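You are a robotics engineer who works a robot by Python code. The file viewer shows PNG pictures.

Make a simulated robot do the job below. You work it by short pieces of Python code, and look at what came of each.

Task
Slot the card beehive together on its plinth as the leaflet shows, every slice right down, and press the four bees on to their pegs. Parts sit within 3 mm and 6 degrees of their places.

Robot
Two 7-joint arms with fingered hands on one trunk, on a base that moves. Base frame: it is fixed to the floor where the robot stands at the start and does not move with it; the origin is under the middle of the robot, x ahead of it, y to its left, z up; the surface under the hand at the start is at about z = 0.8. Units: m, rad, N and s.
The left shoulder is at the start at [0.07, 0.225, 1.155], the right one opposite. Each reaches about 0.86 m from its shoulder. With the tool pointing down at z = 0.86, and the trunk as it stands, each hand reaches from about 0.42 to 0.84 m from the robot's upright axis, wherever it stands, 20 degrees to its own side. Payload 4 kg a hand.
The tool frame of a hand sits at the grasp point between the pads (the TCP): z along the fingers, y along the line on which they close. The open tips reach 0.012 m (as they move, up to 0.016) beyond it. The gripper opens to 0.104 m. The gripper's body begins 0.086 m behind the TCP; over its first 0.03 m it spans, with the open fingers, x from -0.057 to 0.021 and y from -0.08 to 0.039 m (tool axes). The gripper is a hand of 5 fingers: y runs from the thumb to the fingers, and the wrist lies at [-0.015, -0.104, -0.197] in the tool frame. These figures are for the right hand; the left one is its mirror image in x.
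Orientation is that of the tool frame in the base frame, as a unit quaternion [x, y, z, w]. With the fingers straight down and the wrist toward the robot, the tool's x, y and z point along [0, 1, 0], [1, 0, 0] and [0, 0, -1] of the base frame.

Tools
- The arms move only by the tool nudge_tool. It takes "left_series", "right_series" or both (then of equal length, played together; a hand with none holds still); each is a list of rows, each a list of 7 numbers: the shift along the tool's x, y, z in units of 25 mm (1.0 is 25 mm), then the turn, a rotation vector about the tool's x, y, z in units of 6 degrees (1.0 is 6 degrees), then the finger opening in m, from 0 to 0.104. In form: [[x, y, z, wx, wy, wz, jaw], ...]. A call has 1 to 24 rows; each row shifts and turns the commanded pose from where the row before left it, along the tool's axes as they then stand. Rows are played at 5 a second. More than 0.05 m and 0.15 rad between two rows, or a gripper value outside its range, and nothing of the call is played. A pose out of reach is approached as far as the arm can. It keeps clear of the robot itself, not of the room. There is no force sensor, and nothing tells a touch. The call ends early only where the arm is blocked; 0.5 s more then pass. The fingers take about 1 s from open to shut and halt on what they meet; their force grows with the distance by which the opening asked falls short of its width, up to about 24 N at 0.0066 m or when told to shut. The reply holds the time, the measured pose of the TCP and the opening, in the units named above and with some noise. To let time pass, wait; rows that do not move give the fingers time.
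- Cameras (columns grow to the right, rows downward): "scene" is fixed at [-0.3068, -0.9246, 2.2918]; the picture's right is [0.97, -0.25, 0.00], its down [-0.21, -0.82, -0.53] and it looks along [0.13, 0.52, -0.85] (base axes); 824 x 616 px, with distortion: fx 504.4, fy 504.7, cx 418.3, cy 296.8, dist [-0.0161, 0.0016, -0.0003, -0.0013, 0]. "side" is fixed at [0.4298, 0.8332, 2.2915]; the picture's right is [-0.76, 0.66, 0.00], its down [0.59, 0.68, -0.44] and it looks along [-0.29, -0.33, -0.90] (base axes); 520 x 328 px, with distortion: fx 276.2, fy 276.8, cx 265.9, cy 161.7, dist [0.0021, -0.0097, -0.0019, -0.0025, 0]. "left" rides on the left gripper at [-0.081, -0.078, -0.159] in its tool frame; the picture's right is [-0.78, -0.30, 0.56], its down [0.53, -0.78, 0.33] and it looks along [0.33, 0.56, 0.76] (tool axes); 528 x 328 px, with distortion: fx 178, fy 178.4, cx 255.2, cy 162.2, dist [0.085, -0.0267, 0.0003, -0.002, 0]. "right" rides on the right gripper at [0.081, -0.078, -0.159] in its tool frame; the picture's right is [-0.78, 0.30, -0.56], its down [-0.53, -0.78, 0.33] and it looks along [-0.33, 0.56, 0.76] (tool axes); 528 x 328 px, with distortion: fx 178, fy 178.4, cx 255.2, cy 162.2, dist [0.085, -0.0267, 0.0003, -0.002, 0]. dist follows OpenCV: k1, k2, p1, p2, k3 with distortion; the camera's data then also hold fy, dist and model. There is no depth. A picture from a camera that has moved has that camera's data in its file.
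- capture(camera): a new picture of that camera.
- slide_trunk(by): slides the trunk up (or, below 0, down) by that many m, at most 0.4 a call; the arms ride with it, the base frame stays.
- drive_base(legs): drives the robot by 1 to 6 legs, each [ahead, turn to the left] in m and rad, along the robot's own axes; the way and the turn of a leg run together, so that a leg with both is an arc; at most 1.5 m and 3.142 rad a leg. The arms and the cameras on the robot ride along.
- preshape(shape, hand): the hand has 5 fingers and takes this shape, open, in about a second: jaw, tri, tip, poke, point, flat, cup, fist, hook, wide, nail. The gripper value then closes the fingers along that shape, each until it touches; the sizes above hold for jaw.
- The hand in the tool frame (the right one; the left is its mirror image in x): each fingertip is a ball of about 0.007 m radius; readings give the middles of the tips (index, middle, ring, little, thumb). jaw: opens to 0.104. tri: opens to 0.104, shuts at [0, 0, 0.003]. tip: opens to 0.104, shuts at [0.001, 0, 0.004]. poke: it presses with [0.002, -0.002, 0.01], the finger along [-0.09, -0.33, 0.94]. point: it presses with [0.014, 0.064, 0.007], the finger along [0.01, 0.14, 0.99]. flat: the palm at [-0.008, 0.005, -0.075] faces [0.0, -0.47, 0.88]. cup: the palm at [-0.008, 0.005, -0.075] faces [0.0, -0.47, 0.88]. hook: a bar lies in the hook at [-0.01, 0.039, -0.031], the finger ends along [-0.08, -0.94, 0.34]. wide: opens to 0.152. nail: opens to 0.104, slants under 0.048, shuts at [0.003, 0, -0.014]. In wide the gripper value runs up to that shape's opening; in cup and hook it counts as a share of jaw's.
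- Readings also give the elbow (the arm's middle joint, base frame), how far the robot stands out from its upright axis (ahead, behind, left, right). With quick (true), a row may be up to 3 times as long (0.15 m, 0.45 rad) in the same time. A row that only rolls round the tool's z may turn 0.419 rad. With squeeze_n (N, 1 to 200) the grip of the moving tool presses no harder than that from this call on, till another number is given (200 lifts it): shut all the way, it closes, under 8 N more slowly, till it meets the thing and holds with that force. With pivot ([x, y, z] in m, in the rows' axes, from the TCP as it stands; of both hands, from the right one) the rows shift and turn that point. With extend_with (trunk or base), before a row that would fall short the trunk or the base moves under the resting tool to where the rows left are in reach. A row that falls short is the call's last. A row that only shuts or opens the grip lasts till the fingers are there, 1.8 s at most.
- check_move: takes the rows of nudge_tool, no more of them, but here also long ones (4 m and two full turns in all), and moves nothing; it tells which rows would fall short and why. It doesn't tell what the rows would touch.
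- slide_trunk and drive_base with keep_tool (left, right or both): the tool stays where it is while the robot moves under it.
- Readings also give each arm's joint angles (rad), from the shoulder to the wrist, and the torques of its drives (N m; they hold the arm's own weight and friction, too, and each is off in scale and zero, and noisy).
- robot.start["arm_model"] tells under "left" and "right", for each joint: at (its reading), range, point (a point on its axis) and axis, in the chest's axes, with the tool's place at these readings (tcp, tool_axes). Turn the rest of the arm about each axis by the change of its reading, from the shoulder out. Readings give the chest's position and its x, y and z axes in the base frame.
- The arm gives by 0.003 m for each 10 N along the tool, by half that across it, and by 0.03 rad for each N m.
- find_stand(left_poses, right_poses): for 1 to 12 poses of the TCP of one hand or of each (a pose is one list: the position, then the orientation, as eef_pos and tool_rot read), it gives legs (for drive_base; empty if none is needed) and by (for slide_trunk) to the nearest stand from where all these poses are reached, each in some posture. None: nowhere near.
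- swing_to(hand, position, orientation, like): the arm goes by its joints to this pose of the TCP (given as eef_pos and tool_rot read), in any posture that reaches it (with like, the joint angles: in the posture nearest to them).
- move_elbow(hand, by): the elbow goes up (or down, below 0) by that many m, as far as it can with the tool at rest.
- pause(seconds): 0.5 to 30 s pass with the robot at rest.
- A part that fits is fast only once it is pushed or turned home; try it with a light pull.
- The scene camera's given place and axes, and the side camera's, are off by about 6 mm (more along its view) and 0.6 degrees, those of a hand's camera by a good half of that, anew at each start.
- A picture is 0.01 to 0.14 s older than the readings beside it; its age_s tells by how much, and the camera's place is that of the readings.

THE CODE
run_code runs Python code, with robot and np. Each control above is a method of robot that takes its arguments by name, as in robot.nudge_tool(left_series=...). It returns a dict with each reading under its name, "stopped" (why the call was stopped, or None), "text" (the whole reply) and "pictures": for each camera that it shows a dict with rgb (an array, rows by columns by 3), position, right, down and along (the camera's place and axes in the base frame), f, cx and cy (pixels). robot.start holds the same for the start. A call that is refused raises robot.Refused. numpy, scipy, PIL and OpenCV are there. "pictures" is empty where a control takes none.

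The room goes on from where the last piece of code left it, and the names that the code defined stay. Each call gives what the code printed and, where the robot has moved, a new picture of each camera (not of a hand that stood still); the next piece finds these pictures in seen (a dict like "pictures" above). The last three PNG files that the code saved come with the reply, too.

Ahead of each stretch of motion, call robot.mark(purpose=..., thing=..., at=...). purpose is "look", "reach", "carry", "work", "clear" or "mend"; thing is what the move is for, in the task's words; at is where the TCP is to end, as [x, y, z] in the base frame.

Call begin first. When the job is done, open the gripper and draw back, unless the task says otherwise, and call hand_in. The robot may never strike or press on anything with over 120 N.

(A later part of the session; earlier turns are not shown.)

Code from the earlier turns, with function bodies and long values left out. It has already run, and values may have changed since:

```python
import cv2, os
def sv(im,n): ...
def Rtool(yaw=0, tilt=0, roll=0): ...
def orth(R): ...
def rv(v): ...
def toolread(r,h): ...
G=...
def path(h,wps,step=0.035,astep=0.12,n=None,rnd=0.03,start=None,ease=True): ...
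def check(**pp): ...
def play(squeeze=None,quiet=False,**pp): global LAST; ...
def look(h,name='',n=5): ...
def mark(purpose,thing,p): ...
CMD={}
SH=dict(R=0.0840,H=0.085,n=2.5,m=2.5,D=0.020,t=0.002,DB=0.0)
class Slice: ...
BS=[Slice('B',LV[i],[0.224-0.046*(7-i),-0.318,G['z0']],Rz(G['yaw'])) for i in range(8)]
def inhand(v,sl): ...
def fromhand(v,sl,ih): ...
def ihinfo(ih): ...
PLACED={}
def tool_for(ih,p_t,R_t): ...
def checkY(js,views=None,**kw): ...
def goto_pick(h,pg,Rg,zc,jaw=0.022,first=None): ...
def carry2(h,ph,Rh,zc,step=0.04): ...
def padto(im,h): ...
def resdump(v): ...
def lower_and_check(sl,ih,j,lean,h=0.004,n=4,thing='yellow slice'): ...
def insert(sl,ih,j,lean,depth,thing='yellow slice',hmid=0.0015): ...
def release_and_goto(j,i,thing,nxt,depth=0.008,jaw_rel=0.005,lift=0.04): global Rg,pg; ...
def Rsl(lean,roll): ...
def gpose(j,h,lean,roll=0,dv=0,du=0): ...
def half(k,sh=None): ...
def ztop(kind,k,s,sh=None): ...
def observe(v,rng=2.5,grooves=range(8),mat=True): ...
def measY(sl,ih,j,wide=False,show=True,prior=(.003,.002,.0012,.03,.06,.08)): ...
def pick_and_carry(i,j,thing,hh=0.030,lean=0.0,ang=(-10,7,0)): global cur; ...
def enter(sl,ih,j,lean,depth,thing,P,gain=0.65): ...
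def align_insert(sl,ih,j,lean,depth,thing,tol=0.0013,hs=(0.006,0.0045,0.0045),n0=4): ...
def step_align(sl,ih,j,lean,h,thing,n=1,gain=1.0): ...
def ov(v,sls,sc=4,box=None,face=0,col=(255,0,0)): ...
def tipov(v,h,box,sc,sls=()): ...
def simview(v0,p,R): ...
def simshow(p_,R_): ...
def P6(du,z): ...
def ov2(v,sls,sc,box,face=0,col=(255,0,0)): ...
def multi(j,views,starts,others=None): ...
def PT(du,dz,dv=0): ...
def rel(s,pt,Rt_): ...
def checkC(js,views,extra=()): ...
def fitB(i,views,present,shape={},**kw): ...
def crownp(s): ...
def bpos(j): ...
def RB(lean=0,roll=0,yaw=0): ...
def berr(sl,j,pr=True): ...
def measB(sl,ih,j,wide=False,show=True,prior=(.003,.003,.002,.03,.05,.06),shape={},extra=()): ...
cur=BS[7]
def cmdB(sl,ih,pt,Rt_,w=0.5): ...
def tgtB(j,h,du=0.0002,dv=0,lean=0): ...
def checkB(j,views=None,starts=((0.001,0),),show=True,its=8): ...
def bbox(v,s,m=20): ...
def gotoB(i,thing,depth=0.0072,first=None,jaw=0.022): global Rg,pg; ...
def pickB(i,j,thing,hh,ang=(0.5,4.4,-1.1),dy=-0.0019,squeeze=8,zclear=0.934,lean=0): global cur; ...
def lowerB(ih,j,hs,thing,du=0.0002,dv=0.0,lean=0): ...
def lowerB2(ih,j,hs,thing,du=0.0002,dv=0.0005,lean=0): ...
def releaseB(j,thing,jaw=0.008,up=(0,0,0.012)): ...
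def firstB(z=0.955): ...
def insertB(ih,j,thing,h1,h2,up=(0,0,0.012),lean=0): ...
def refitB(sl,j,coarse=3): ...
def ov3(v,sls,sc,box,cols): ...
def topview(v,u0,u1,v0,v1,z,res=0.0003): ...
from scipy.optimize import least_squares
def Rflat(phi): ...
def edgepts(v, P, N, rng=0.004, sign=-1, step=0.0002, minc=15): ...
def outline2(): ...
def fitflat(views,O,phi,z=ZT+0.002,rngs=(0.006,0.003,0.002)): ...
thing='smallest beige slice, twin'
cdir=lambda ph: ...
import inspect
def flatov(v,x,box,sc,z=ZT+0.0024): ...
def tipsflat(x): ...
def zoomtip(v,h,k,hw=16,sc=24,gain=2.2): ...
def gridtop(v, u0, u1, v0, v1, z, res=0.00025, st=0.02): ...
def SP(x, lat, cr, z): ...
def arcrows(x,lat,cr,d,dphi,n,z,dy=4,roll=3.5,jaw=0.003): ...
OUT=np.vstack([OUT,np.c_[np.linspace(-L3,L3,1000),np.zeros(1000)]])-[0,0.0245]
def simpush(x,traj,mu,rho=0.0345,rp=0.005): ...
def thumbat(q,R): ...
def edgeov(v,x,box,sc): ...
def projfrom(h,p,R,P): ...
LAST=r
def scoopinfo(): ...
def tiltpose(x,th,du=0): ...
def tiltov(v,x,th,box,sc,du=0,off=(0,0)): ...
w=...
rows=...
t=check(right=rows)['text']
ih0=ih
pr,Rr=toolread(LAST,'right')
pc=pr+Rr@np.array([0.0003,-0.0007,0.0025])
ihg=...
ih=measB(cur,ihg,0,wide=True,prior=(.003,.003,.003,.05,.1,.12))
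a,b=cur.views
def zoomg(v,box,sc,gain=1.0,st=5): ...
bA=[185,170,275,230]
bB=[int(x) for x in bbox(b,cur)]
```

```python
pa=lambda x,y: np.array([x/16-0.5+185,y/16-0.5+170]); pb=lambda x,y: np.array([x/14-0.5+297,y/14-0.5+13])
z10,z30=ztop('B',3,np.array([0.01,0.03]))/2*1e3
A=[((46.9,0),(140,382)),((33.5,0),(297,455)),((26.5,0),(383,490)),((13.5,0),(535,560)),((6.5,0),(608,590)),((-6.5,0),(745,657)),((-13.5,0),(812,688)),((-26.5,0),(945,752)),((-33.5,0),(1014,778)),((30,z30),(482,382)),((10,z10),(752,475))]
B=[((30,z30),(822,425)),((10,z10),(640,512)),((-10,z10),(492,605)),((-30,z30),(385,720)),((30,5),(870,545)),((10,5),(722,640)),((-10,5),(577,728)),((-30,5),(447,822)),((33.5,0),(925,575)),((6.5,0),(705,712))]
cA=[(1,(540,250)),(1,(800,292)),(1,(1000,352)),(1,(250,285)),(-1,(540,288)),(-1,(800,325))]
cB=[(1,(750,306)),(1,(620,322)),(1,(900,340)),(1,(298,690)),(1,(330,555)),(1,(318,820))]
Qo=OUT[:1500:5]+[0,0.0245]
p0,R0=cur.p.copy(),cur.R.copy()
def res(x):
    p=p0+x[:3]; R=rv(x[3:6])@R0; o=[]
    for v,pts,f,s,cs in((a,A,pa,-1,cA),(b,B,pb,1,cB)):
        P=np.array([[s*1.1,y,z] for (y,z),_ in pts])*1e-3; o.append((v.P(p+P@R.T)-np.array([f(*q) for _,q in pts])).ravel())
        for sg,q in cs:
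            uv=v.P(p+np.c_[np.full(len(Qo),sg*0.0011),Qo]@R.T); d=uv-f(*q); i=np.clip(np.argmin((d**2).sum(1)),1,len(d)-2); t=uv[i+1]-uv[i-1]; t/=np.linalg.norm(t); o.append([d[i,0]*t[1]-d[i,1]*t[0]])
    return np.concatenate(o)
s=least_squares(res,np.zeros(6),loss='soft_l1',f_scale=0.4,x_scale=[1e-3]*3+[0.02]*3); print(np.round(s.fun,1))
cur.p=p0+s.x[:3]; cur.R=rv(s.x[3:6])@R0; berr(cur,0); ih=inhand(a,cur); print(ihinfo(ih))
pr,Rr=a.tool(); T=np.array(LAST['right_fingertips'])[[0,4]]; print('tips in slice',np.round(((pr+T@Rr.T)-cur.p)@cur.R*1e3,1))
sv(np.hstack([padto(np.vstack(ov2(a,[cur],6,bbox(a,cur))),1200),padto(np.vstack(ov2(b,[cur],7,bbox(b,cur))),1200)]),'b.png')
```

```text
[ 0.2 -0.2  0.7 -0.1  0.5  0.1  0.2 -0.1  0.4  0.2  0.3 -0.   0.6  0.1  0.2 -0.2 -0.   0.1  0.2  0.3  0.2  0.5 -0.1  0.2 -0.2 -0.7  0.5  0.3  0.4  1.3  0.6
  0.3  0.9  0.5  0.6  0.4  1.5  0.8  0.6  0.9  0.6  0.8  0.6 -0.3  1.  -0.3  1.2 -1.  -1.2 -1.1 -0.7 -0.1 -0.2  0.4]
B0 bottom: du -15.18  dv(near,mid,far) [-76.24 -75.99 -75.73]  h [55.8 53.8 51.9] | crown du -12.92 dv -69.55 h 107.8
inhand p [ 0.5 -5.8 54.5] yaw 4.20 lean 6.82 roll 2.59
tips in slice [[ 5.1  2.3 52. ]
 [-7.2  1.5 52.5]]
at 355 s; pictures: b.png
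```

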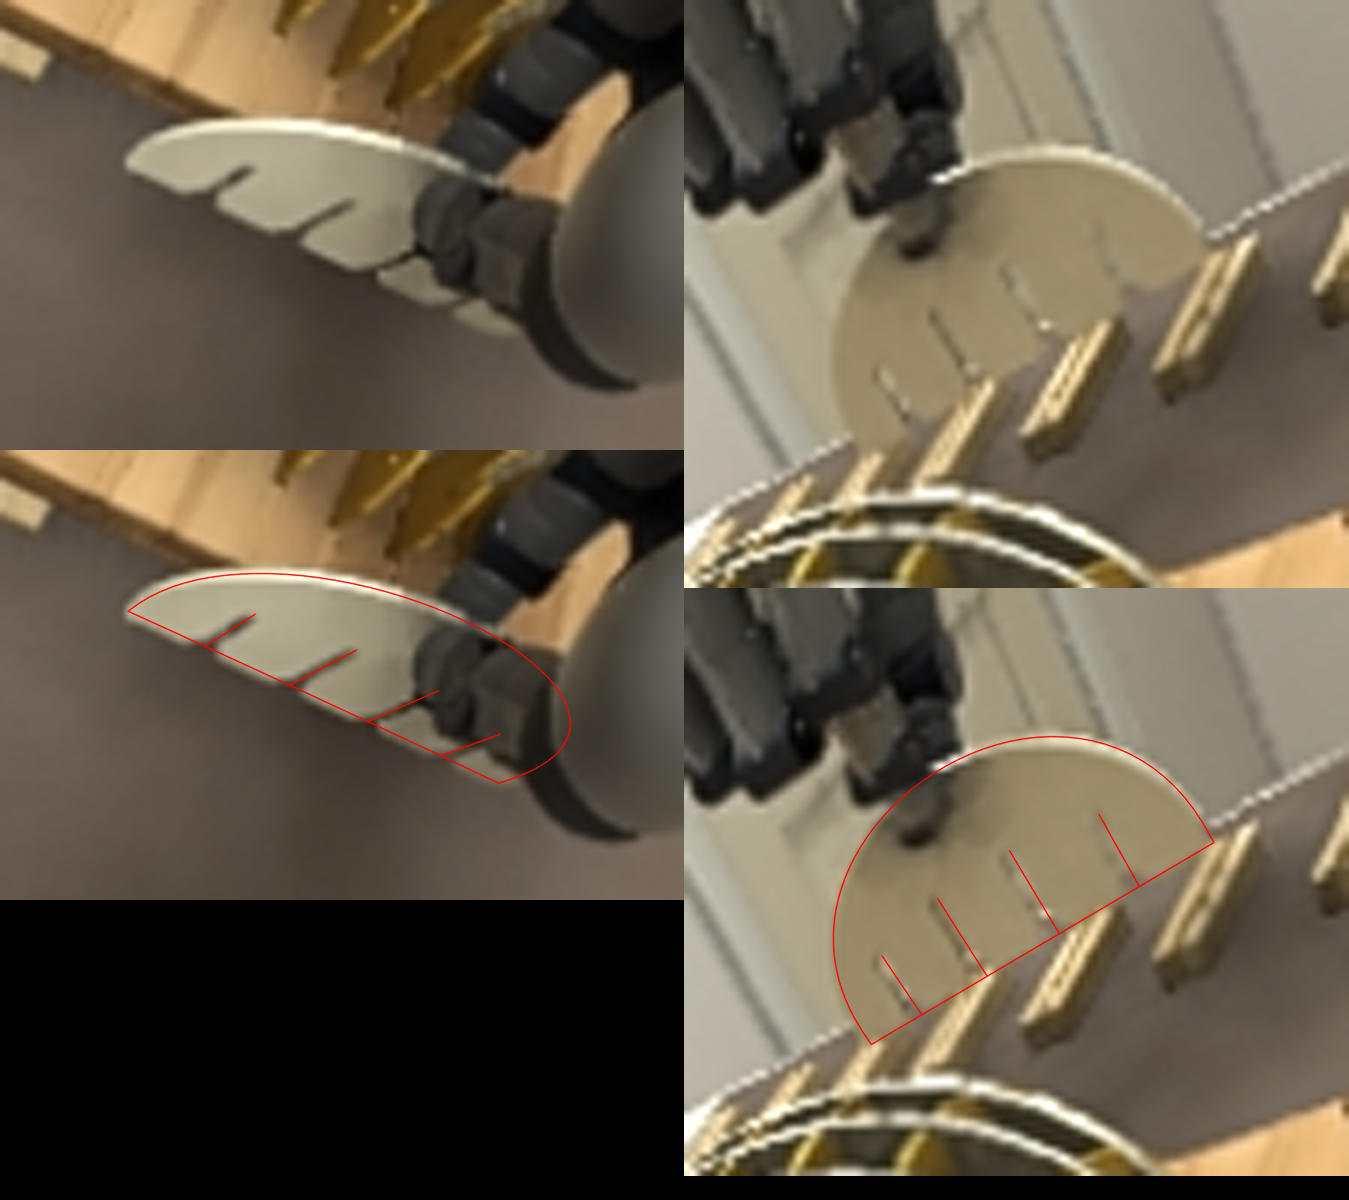

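```python
import gc
vs=[o for o in gc.get_objects() if type(o).__name__=='View' and hasattr(o,'r') and isinstance(o.r,dict)]
seenT=set()
for v in sorted(vs,key=lambda v:v.r['time_s']):
    t=v.r['time_s']
    if t in seenT: continue
    seenT.add(t)
    for h in('left','right'):
        if v.r[h+'_finger_gap']<0.006 and t<290 or t>349 and h=='right':
            T=np.array(v.r[h+'_fingertips'])*1e3; print(t,h,v.r[h+'_shape'],v.r[h+'_finger_gap'],np.round(T[[0,1,2,4]],1).tolist())
for i,s in enumerate(BS):
    if hasattr(s,'views') and s is not cur: print(i,s.k,ihinfo(inhand(s.views[0],s)),'crown h',round(float(ztop('B',s.k,np.array([0.]))[0])*1e3,1))
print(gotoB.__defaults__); print(LAST['time_s'], robot.capture(camera='right').get('time_s'))
```

```text
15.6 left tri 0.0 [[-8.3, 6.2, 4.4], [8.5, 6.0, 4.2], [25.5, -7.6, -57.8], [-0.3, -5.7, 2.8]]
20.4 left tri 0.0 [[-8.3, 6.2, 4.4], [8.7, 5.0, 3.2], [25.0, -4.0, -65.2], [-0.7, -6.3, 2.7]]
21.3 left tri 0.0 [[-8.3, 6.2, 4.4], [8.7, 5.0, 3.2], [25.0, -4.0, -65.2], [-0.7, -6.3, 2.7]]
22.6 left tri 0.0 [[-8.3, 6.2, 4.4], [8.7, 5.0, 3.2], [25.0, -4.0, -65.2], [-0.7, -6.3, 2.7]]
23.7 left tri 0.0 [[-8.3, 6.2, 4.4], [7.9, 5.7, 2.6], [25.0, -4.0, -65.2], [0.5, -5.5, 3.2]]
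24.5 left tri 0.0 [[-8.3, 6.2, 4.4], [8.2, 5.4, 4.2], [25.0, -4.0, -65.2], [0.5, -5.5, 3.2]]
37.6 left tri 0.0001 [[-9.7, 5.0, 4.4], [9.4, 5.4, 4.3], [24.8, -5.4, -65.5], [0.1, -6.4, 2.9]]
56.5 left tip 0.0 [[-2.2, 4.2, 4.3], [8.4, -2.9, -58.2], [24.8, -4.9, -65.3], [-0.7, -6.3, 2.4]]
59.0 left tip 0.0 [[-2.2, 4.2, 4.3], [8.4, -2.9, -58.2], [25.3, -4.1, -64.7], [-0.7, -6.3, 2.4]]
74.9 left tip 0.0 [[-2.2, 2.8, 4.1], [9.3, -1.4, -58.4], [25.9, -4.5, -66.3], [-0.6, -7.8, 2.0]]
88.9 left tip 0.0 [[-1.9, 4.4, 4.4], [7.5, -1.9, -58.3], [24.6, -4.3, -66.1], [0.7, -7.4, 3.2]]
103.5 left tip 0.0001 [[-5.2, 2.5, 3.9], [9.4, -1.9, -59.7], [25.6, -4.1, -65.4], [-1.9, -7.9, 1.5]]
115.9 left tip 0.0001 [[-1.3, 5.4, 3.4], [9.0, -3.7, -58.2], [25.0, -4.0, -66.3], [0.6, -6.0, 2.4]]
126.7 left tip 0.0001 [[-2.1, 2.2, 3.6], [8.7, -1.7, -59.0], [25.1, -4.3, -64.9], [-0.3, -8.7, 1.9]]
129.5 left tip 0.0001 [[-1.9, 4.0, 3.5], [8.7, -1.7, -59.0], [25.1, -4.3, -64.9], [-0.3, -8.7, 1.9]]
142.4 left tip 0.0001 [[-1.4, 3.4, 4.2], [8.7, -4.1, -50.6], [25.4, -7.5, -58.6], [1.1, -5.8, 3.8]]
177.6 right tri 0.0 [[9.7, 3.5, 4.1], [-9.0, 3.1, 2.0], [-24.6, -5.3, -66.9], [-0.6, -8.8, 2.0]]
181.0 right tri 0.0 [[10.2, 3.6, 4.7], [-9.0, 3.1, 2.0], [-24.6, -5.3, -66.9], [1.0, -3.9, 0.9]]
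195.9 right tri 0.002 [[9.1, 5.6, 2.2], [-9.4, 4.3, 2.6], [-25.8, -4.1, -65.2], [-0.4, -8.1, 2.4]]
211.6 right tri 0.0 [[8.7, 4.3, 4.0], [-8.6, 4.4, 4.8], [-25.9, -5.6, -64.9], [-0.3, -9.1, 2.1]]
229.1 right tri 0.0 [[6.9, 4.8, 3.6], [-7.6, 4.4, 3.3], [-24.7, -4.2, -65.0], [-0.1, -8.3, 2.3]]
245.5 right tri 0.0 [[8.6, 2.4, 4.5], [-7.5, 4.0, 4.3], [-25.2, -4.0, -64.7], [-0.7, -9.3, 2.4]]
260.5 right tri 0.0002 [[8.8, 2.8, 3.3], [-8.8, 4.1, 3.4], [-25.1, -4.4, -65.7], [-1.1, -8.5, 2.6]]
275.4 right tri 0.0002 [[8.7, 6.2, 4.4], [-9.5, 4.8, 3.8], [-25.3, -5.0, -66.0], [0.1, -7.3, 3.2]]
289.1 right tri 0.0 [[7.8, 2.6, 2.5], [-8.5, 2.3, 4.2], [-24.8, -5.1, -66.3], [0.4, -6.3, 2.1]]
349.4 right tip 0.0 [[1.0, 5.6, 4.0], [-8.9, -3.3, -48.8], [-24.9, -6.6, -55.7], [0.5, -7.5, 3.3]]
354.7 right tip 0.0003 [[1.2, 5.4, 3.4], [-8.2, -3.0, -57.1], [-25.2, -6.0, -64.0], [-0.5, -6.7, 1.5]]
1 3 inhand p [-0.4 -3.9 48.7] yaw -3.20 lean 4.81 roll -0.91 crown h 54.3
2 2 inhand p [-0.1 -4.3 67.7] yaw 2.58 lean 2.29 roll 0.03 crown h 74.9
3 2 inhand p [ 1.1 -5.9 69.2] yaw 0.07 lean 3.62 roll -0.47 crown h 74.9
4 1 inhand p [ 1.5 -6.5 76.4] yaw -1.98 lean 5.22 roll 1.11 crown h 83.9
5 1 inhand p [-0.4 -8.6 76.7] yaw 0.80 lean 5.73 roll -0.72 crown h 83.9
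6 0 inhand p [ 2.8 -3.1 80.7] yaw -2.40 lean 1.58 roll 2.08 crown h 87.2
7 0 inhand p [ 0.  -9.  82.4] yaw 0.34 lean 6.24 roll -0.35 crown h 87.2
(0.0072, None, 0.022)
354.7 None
at 355 s; pictures: none, as the robot has not moved
```

```python
sl=[o for o in gc.get_objects() if type(o).__name__=='Slice' and hasattr(o,'views') and o.kind!='B']
for s in sl:
    v=s.views[0]
    try: print(s.kind,s.k,v.h,v.r['time_s'],ihinfo(inhand(v,s)),'crown',round(float(ztop(s.kind,s.k,np.array([0.]))[0])*1e3,1))
    except Exception as e: print(e)
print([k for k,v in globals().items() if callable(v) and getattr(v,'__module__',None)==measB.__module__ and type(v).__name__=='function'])
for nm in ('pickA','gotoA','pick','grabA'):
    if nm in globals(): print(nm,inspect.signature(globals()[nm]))
```

```text
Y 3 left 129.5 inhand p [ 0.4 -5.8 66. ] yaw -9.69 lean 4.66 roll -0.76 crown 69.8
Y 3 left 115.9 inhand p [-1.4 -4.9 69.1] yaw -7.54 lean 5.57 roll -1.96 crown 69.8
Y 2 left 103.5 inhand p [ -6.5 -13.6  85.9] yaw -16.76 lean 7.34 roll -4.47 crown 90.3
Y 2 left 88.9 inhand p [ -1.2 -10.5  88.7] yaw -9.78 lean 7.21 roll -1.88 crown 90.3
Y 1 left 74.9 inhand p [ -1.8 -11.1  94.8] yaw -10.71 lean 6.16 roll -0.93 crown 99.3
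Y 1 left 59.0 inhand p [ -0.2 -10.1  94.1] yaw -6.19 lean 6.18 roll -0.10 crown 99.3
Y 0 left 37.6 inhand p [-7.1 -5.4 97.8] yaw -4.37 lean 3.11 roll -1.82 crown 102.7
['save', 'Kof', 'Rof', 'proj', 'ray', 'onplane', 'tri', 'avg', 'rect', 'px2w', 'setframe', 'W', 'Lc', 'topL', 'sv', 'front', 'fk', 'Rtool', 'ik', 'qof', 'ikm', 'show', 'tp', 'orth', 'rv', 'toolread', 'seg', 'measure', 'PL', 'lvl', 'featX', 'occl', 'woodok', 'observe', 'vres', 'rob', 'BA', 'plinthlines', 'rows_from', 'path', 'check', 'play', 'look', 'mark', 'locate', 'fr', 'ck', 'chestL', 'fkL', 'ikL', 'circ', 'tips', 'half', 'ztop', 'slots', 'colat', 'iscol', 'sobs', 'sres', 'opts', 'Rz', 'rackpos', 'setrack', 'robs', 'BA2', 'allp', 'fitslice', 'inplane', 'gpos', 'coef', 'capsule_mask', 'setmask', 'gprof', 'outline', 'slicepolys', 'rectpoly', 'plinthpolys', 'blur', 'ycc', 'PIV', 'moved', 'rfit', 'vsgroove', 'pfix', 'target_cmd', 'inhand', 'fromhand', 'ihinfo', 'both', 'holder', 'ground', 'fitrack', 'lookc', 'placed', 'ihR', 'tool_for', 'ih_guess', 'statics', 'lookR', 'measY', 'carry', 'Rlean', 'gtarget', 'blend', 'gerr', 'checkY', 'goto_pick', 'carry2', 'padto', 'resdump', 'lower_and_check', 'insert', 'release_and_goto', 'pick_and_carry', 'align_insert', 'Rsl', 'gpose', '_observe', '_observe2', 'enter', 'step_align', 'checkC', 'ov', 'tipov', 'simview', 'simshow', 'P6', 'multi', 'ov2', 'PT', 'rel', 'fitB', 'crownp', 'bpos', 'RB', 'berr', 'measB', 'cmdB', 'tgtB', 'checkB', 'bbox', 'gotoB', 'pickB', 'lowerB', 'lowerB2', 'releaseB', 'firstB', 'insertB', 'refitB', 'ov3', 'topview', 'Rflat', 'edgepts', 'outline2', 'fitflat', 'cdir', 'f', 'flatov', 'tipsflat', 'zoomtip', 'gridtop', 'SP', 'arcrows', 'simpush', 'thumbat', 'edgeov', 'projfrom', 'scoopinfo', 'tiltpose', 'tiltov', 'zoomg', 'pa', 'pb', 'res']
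at 355 s; pictures: none, as the robot has not moved
```

```python
import builtins
used=set()
for k,v in list(globals().items()):
    fs=[v] if type(v).__name__=='function' else [m for m in vars(v).values() if type(m).__name__=='function'] if isinstance(v,type) and v.__module__==measB.__module__ else []
    for g in fs:
        if g.__module__!=measB.__module__: continue
        import dis
        def gl(c):
            s={i.argval for i in dis.get_instructions(c) if i.opname=='LOAD_GLOBAL'}
            for cc in c.co_consts:
                if hasattr(cc,'co_code'): s|=gl(cc)
            return s
        hit=gl(g.__code__)&{'A','B','C','L','Q','T','R0','p0','res','f','pa','pb','a','b','t','w','x','o','n','s','th','sl','vs','R','p','g','c','d','cc','lat','TH','OUT','VS','Rs','pc','Nn','TT','Rf','cor','ph','pts','zq','zp','st'}
        if hit: print(k,g.__name__,hit)
cur.pred=(cur.p.copy(),cur.R.copy())
ih=refitB(cur,0,coarse=0)
pr,Rr=a.tool(); T=np.array(LAST['right_fingertips'])[[0,4]]; print('tips in slice',np.round(((pr+T@Rr.T)-cur.p)@cur.R*1e3,1))
sv(np.hstack([padto(np.vstack(ov2(a,[cur],6,bbox(a,cur))),1200),padto(np.vstack(ov2(b,[cur],7,bbox(b,cur))),1200)]),'b.png')
```

```text
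simshow simshow {'a'}
P6 P6 {'g'}
PT PT {'g'}
rel rel {'p', 'R'}
simpush simpush {'OUT'}
thumbat thumbat {'TH'}
tiltov tiltov {'OUT'}
res res {'R0', 'B', 'A', 'p0', 'a', 'pb', 'b', 'pa'}
p [ -19.  -148.8  881.7] yaw 89.89 lean 6.44 roll 1.62 [(11.3, 1238), (17.4, 1762)] its 8 last [ 0.01 -0.02 -0.04 -0.85 -0.02 -0.54] sd [0.05 0.07 0.07 2.73 1.25 1.45] {}
B0 bottom: du -15.19  dv(near,mid,far) [-75.76 -75.64 -75.51]  h [54.4 53.1 51.8] | crown du -13.68 dv -69.53 h 107.1
p [ -19.  -148.8  881.6] yaw 90.01 lean 6.46 roll 1.82 [(11.4, 1238), (17.5, 1760)] its 7 last [-0.   -0.   -0.02 -0.16  0.04  0.01] sd [0.05 0.07 0.07 2.31 1.18 1.32] {}
B0 bottom: du -15.23  dv(near,mid,far) [-75.79 -75.59 -75.39]  h [54.5 53.  51.5] | crown du -13.55 dv -69.46 h 107.0
inhand p [ 0.6 -5.4 55.4] yaw 4.05 lean 6.50 roll 1.96
tips in slice [[ 4.9  1.7 52.8]
 [-7.4  0.9 53.4]]
at 355 s; pictures: a.png, b.png
```

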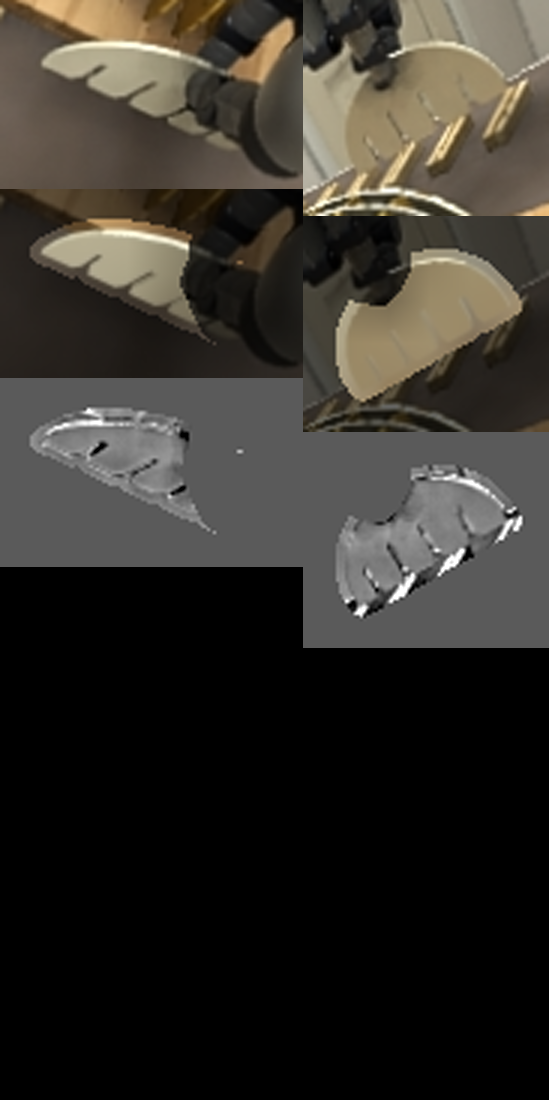

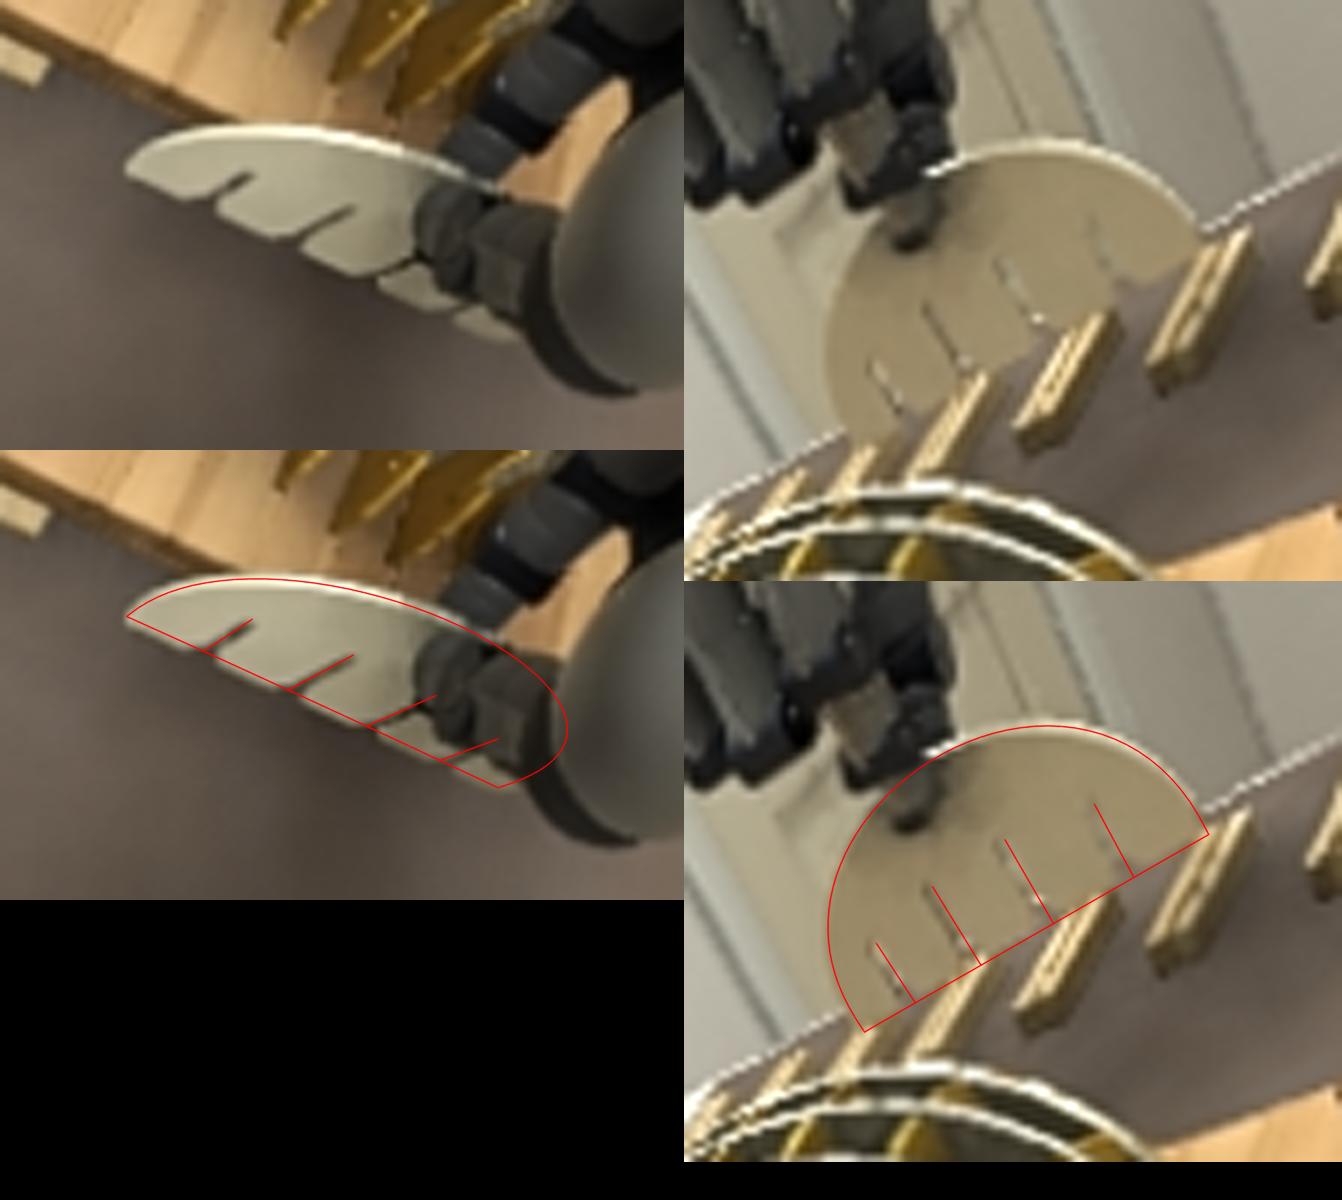

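```python
ph,Rh=tool_for(ih,bpos(0)+[0,0,0.0585],RB(0))
p,R,_=CMD['right']
rows=[]
for f_,dz in((0.3,0.004),(0.68,0.005),(0.93,0.003),(1,0)):
    rows.append((p+(ph-p)*f_+[0,0,dz],orth(R+(Rh-R)*min(1,f_*1.2)),0.0))
print([np.round(q[0],4) for q in rows])
mark('carry',thing,ph)
r=play(right=rows,squeeze=2); print(LAST['right_fingertips'])
a=look('right'); b=look('left'); fromhand(a,cur,ih)
sv(np.hstack([padto(np.vstack(ov2(a,[cur],6,bbox(a,cur))),1200),padto(np.vstack(ov2(b,[cur],6,bbox(b,cur))),1200)]),'b.png')
```

```text
[array([-0.0139, -0.1238,  0.9434]), array([-0.0086, -0.0969,  0.9462]), array([-0.0052, -0.0792,  0.9454]), array([-0.0042, -0.0742,  0.9427])]
t 355.9 stopped None
right [-0.0048 -0.0726  0.9416] yaw 85.91 tilt -6.34 roll -1.73 gap 0.0001 q [ 1.47  0.83 -1.52  1.67  2.01 -0.96 -0.83] tq [21.95, 1.05, 5.49, 0.52, 0.68, 0.58, 0.05]
   err mm [-0.6  1.6 -1.1] deg [-0.29 -0.19  0.18]
[[0.001, 0.0064, 0.0041], [-0.0086, -0.003, -0.051], [-0.0251, -0.0059, -0.0591], [-0.0363, -0.0072, -0.0661], [0.0001, -0.008, 0.0034]]
at 356 s; pictures: scene, right, side, b.png
```

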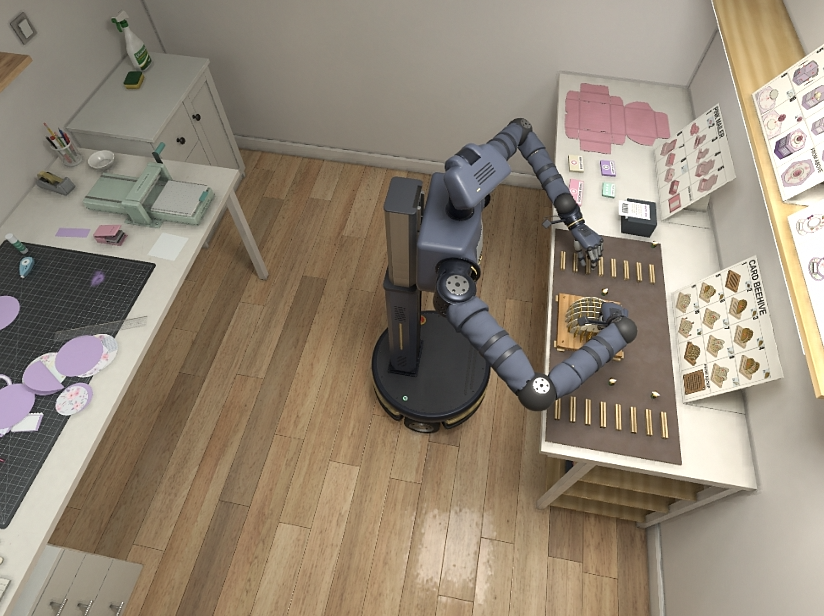

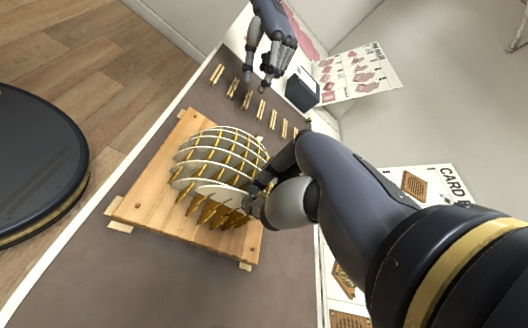

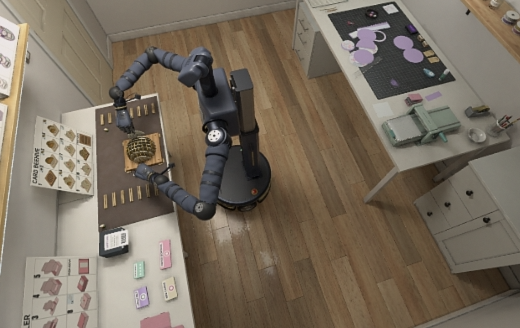

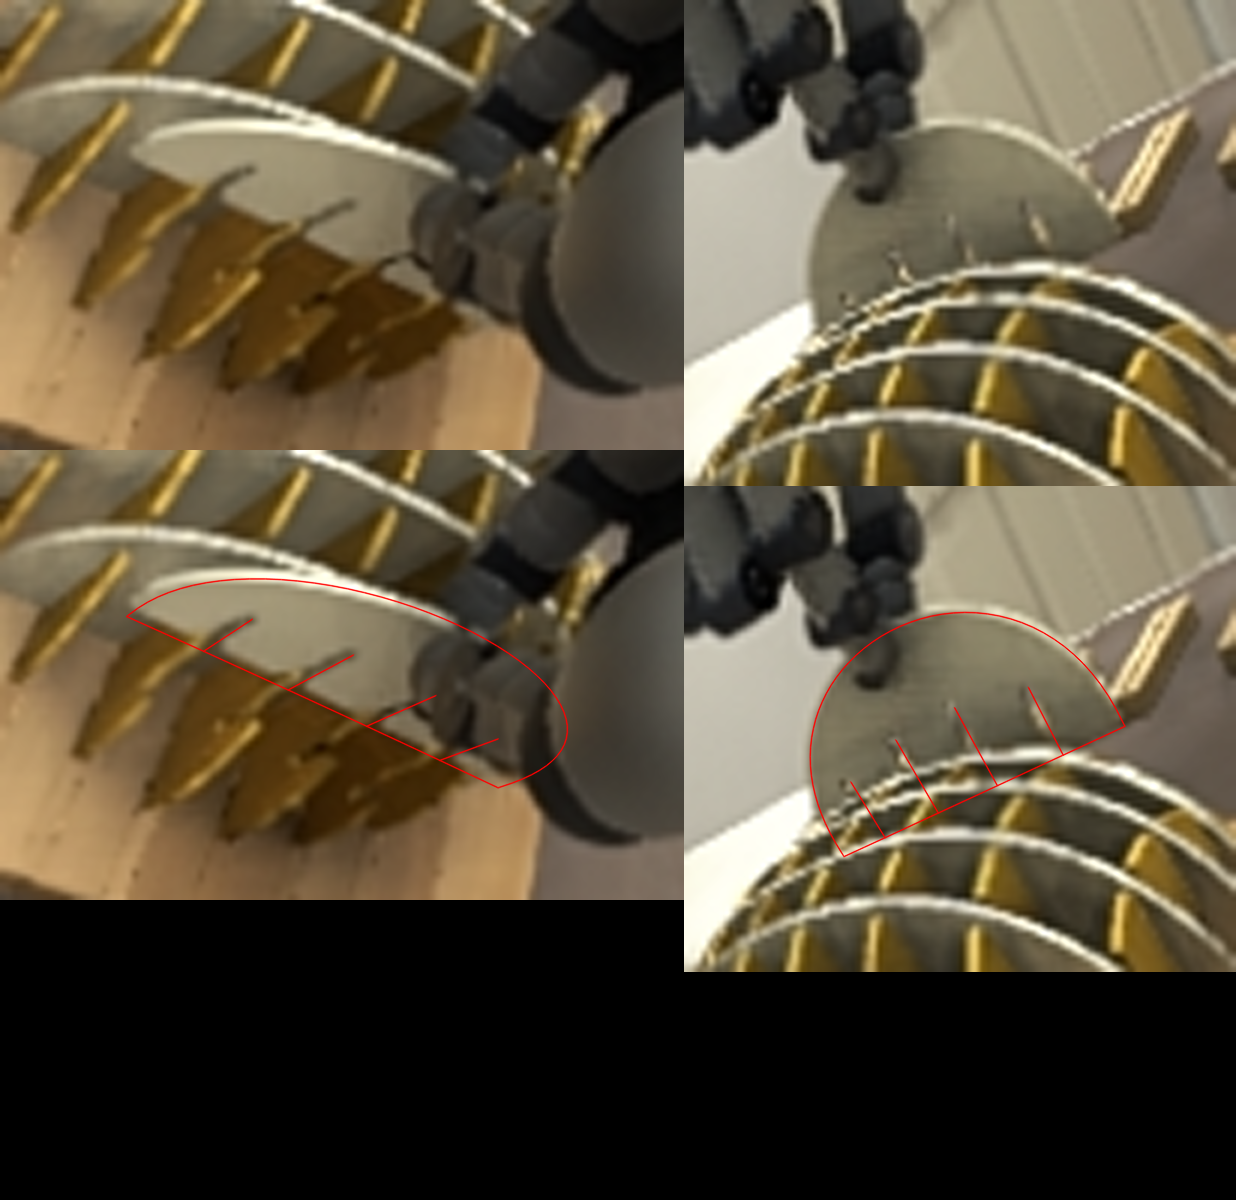

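```python
ihp=ih
ih=measB(cur,ihp,0,wide=True,prior=(.003,.003,.003,.05,.08,.08))
ih=refitB(cur,0,coarse=0)
a,b=cur.views
pr,Rr=a.tool(); T=np.array(LAST['right_fingertips'])[[0,4]]; print('tips in slice',np.round(((pr+T@Rr.T)-cur.p)@cur.R*1e3,1))
sv(np.hstack([padto(np.vstack(ov2(a,[cur],8,bbox(a,cur))),1250),padto(np.vstack(ov2(b,[cur],7,bbox(b,cur))),1250)]),'b.png')
print(LAST['time_s'])
```

```text
locate  right 48 rms 0.68 [ 0.61 -0.17  0.07 -0.26  0.39 -0.76]
locate  left 47 rms 0.48 [ 1.21  0.19 -0.47  0.49 -0.24 -0.85]
pred B0 bottom: du 0.59  dv(near,mid,far) [1.47 1.58 1.7 ]  h [57.2 57.4 57.6] | crown du 0.40 dv 1.86 h 111.7
p [ -0.6 -68.3 884.8] yaw 88.13 lean -3.53 roll -5.20 [(16.1, 1078), (16.9, 1367)] its 8 last [ 0.   -0.08  0.02  3.48  1.36  0.5 ] sd [0.07 0.08 0.11 3.09 1.62 1.86] {}
B0 bottom: du 2.57  dv(near,mid,far) [6.49 5.07 3.65]  h [51.9 56.2 60.4] | crown du -2.44 dv 1.86 h 110.2
inhand p [-1.1 -2.  57. ] yaw 2.34 lean 2.74 roll -3.22
p [ -0.7 -68.3 884.7] yaw 88.23 lean -3.31 roll -4.66 [(15.5, 1083), (16.8, 1361)] its 4 last [-0.02 -0.01  0.04  0.66  0.46 -0.14] sd [0.06 0.08 0.11 2.79 1.45 1.77] {}
B0 bottom: du 2.46  dv(near,mid,far) [6.34 5.04 3.74]  h [52.3 56.1 59.9] | crown du -2.02 dv 2.02 h 110.2
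p [ -1.1 -68.3 884.6] yaw 88.38 lean -3.18 roll -3.14 [(15.5, 1086), (16.9, 1361)] its 8 last [-0.01 -0.04  0.06  4.43 -0.22  1.25] sd [0.07 0.07 0.11 2.76 1.41 1.98] {}
B0 bottom: du 2.11  dv(near,mid,far) [6.16 5.05 3.95]  h [53.4 55.9 58.5] | crown du -0.93 dv 2.11 h 110.1
inhand p [-0.7 -2.1 57.2] yaw 2.60 lean 3.08 roll -1.12
tips in slice [[ 5.7  0.2 53.5]
 [-8.8 -0.  53.4]]
355.9
at 356 s; pictures: a.png, b.png
```

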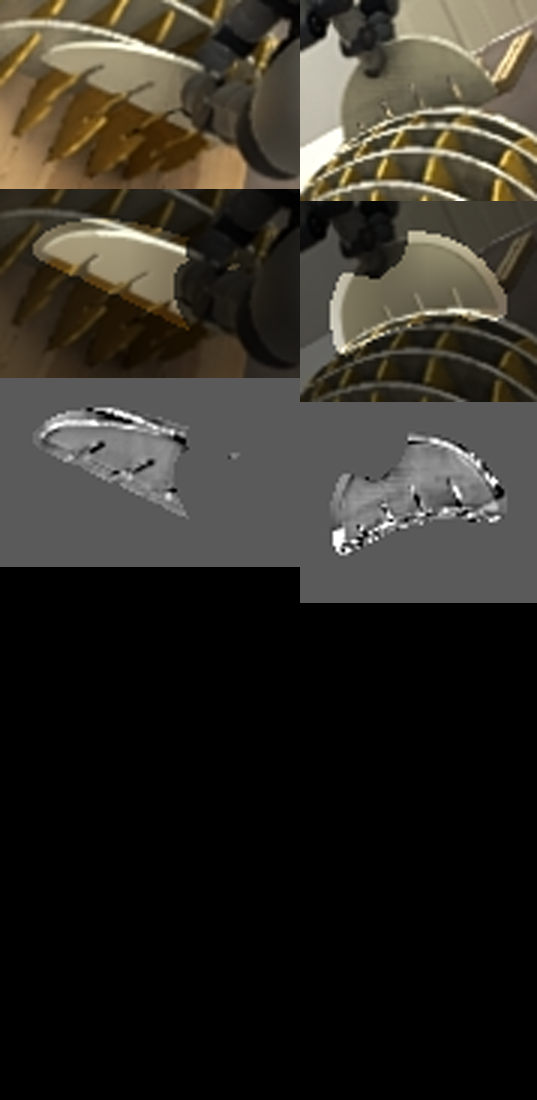

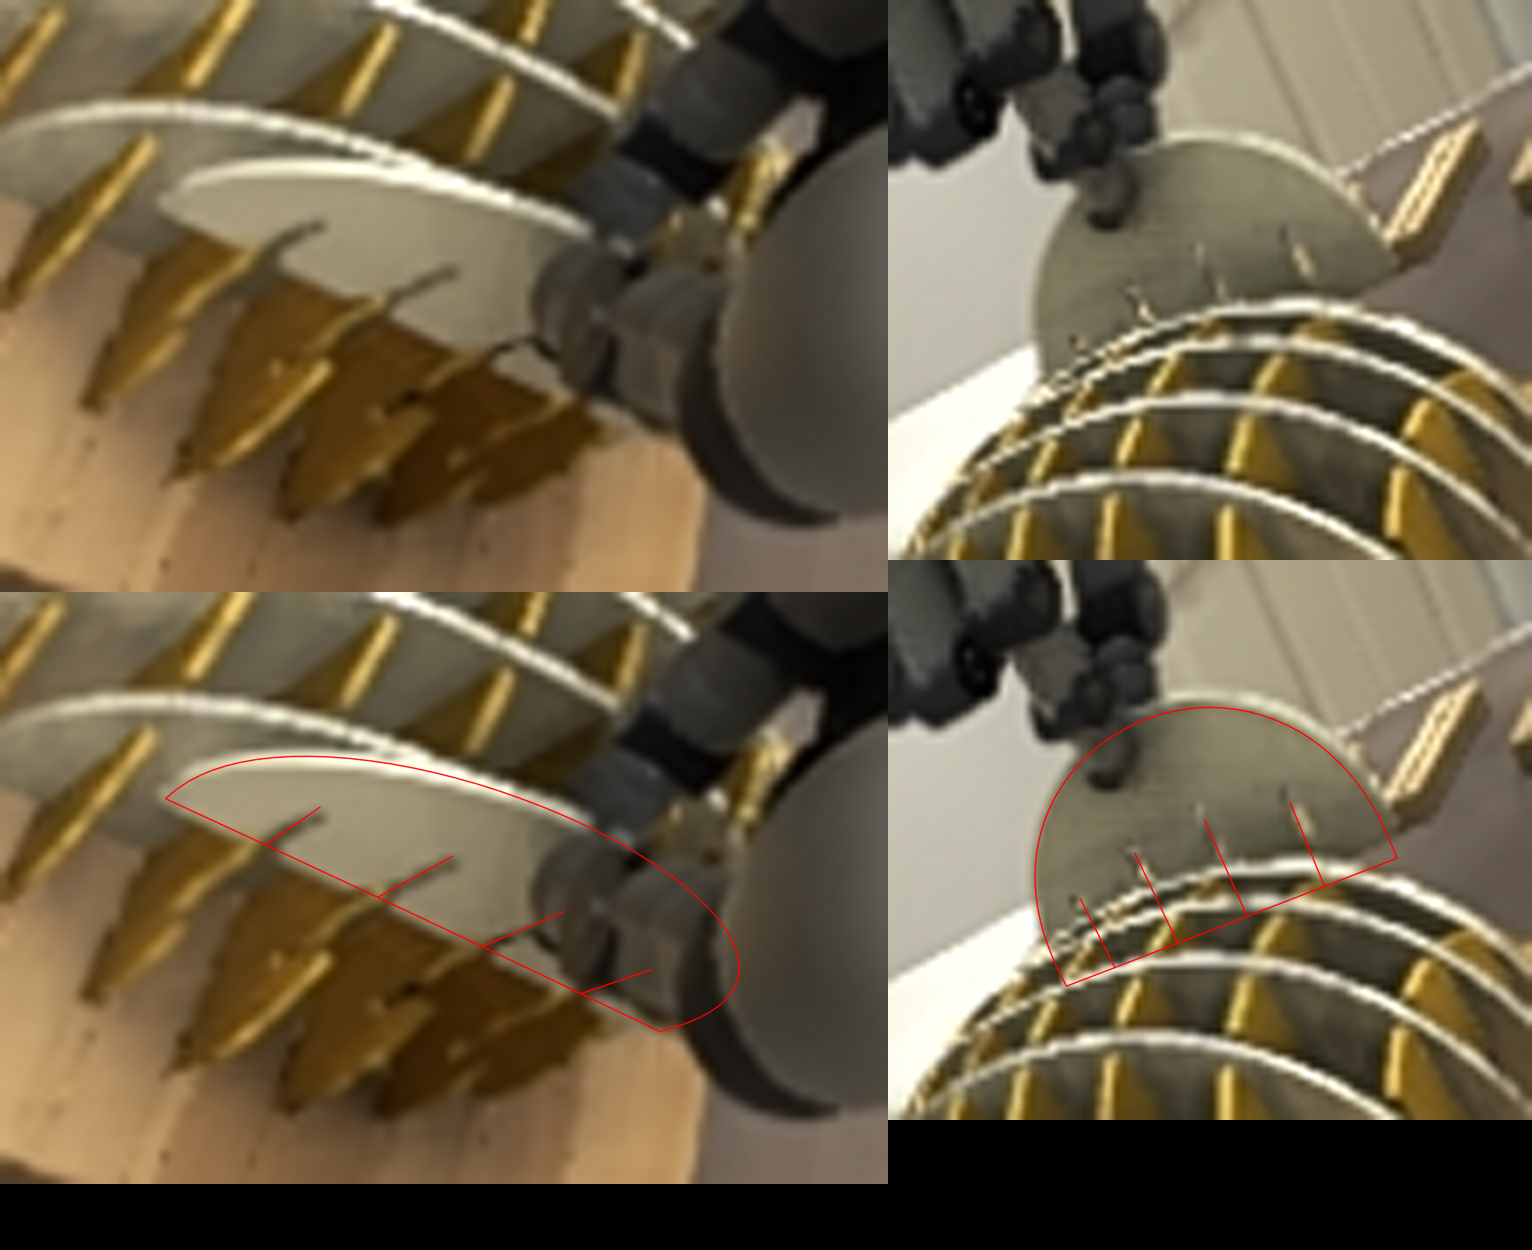

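```python
bA=[180,170,270,235]; bB=[290,25,385,105]
sv(zoomg(a,bA,16,1.4),'a.png'); sv(zoomg(b,bB,14,1.3),'b.png')
ys=[PLACED[k] for k in PLACED if k[0]!='B' and 1<k[1]<6]+[PLACED[('B',1)]]
print(list(PLACED))
im1=ov2(a,ys,10,np.array(bA))[1]; im2=ov2(b,[PLACED[('B',j)] for j in (3,4,5,6,7)],8,np.array([280,60,400,150]))[1]
sv(np.hstack([padto(im1,720),padto(im2,720)]),'c.png')
```

```text
[('Y', 4), ('Y', 3), ('Y', 5), ('Y', 2), ('Y', 6), ('Y', 1), ('Y', 7), ('Y', 0), ('B', 4), ('B', 3), ('B', 5), ('B', 2), ('B', 6), ('B', 1), ('B', 7)]
at 356 s; pictures: a.png, b.png, c.png
```

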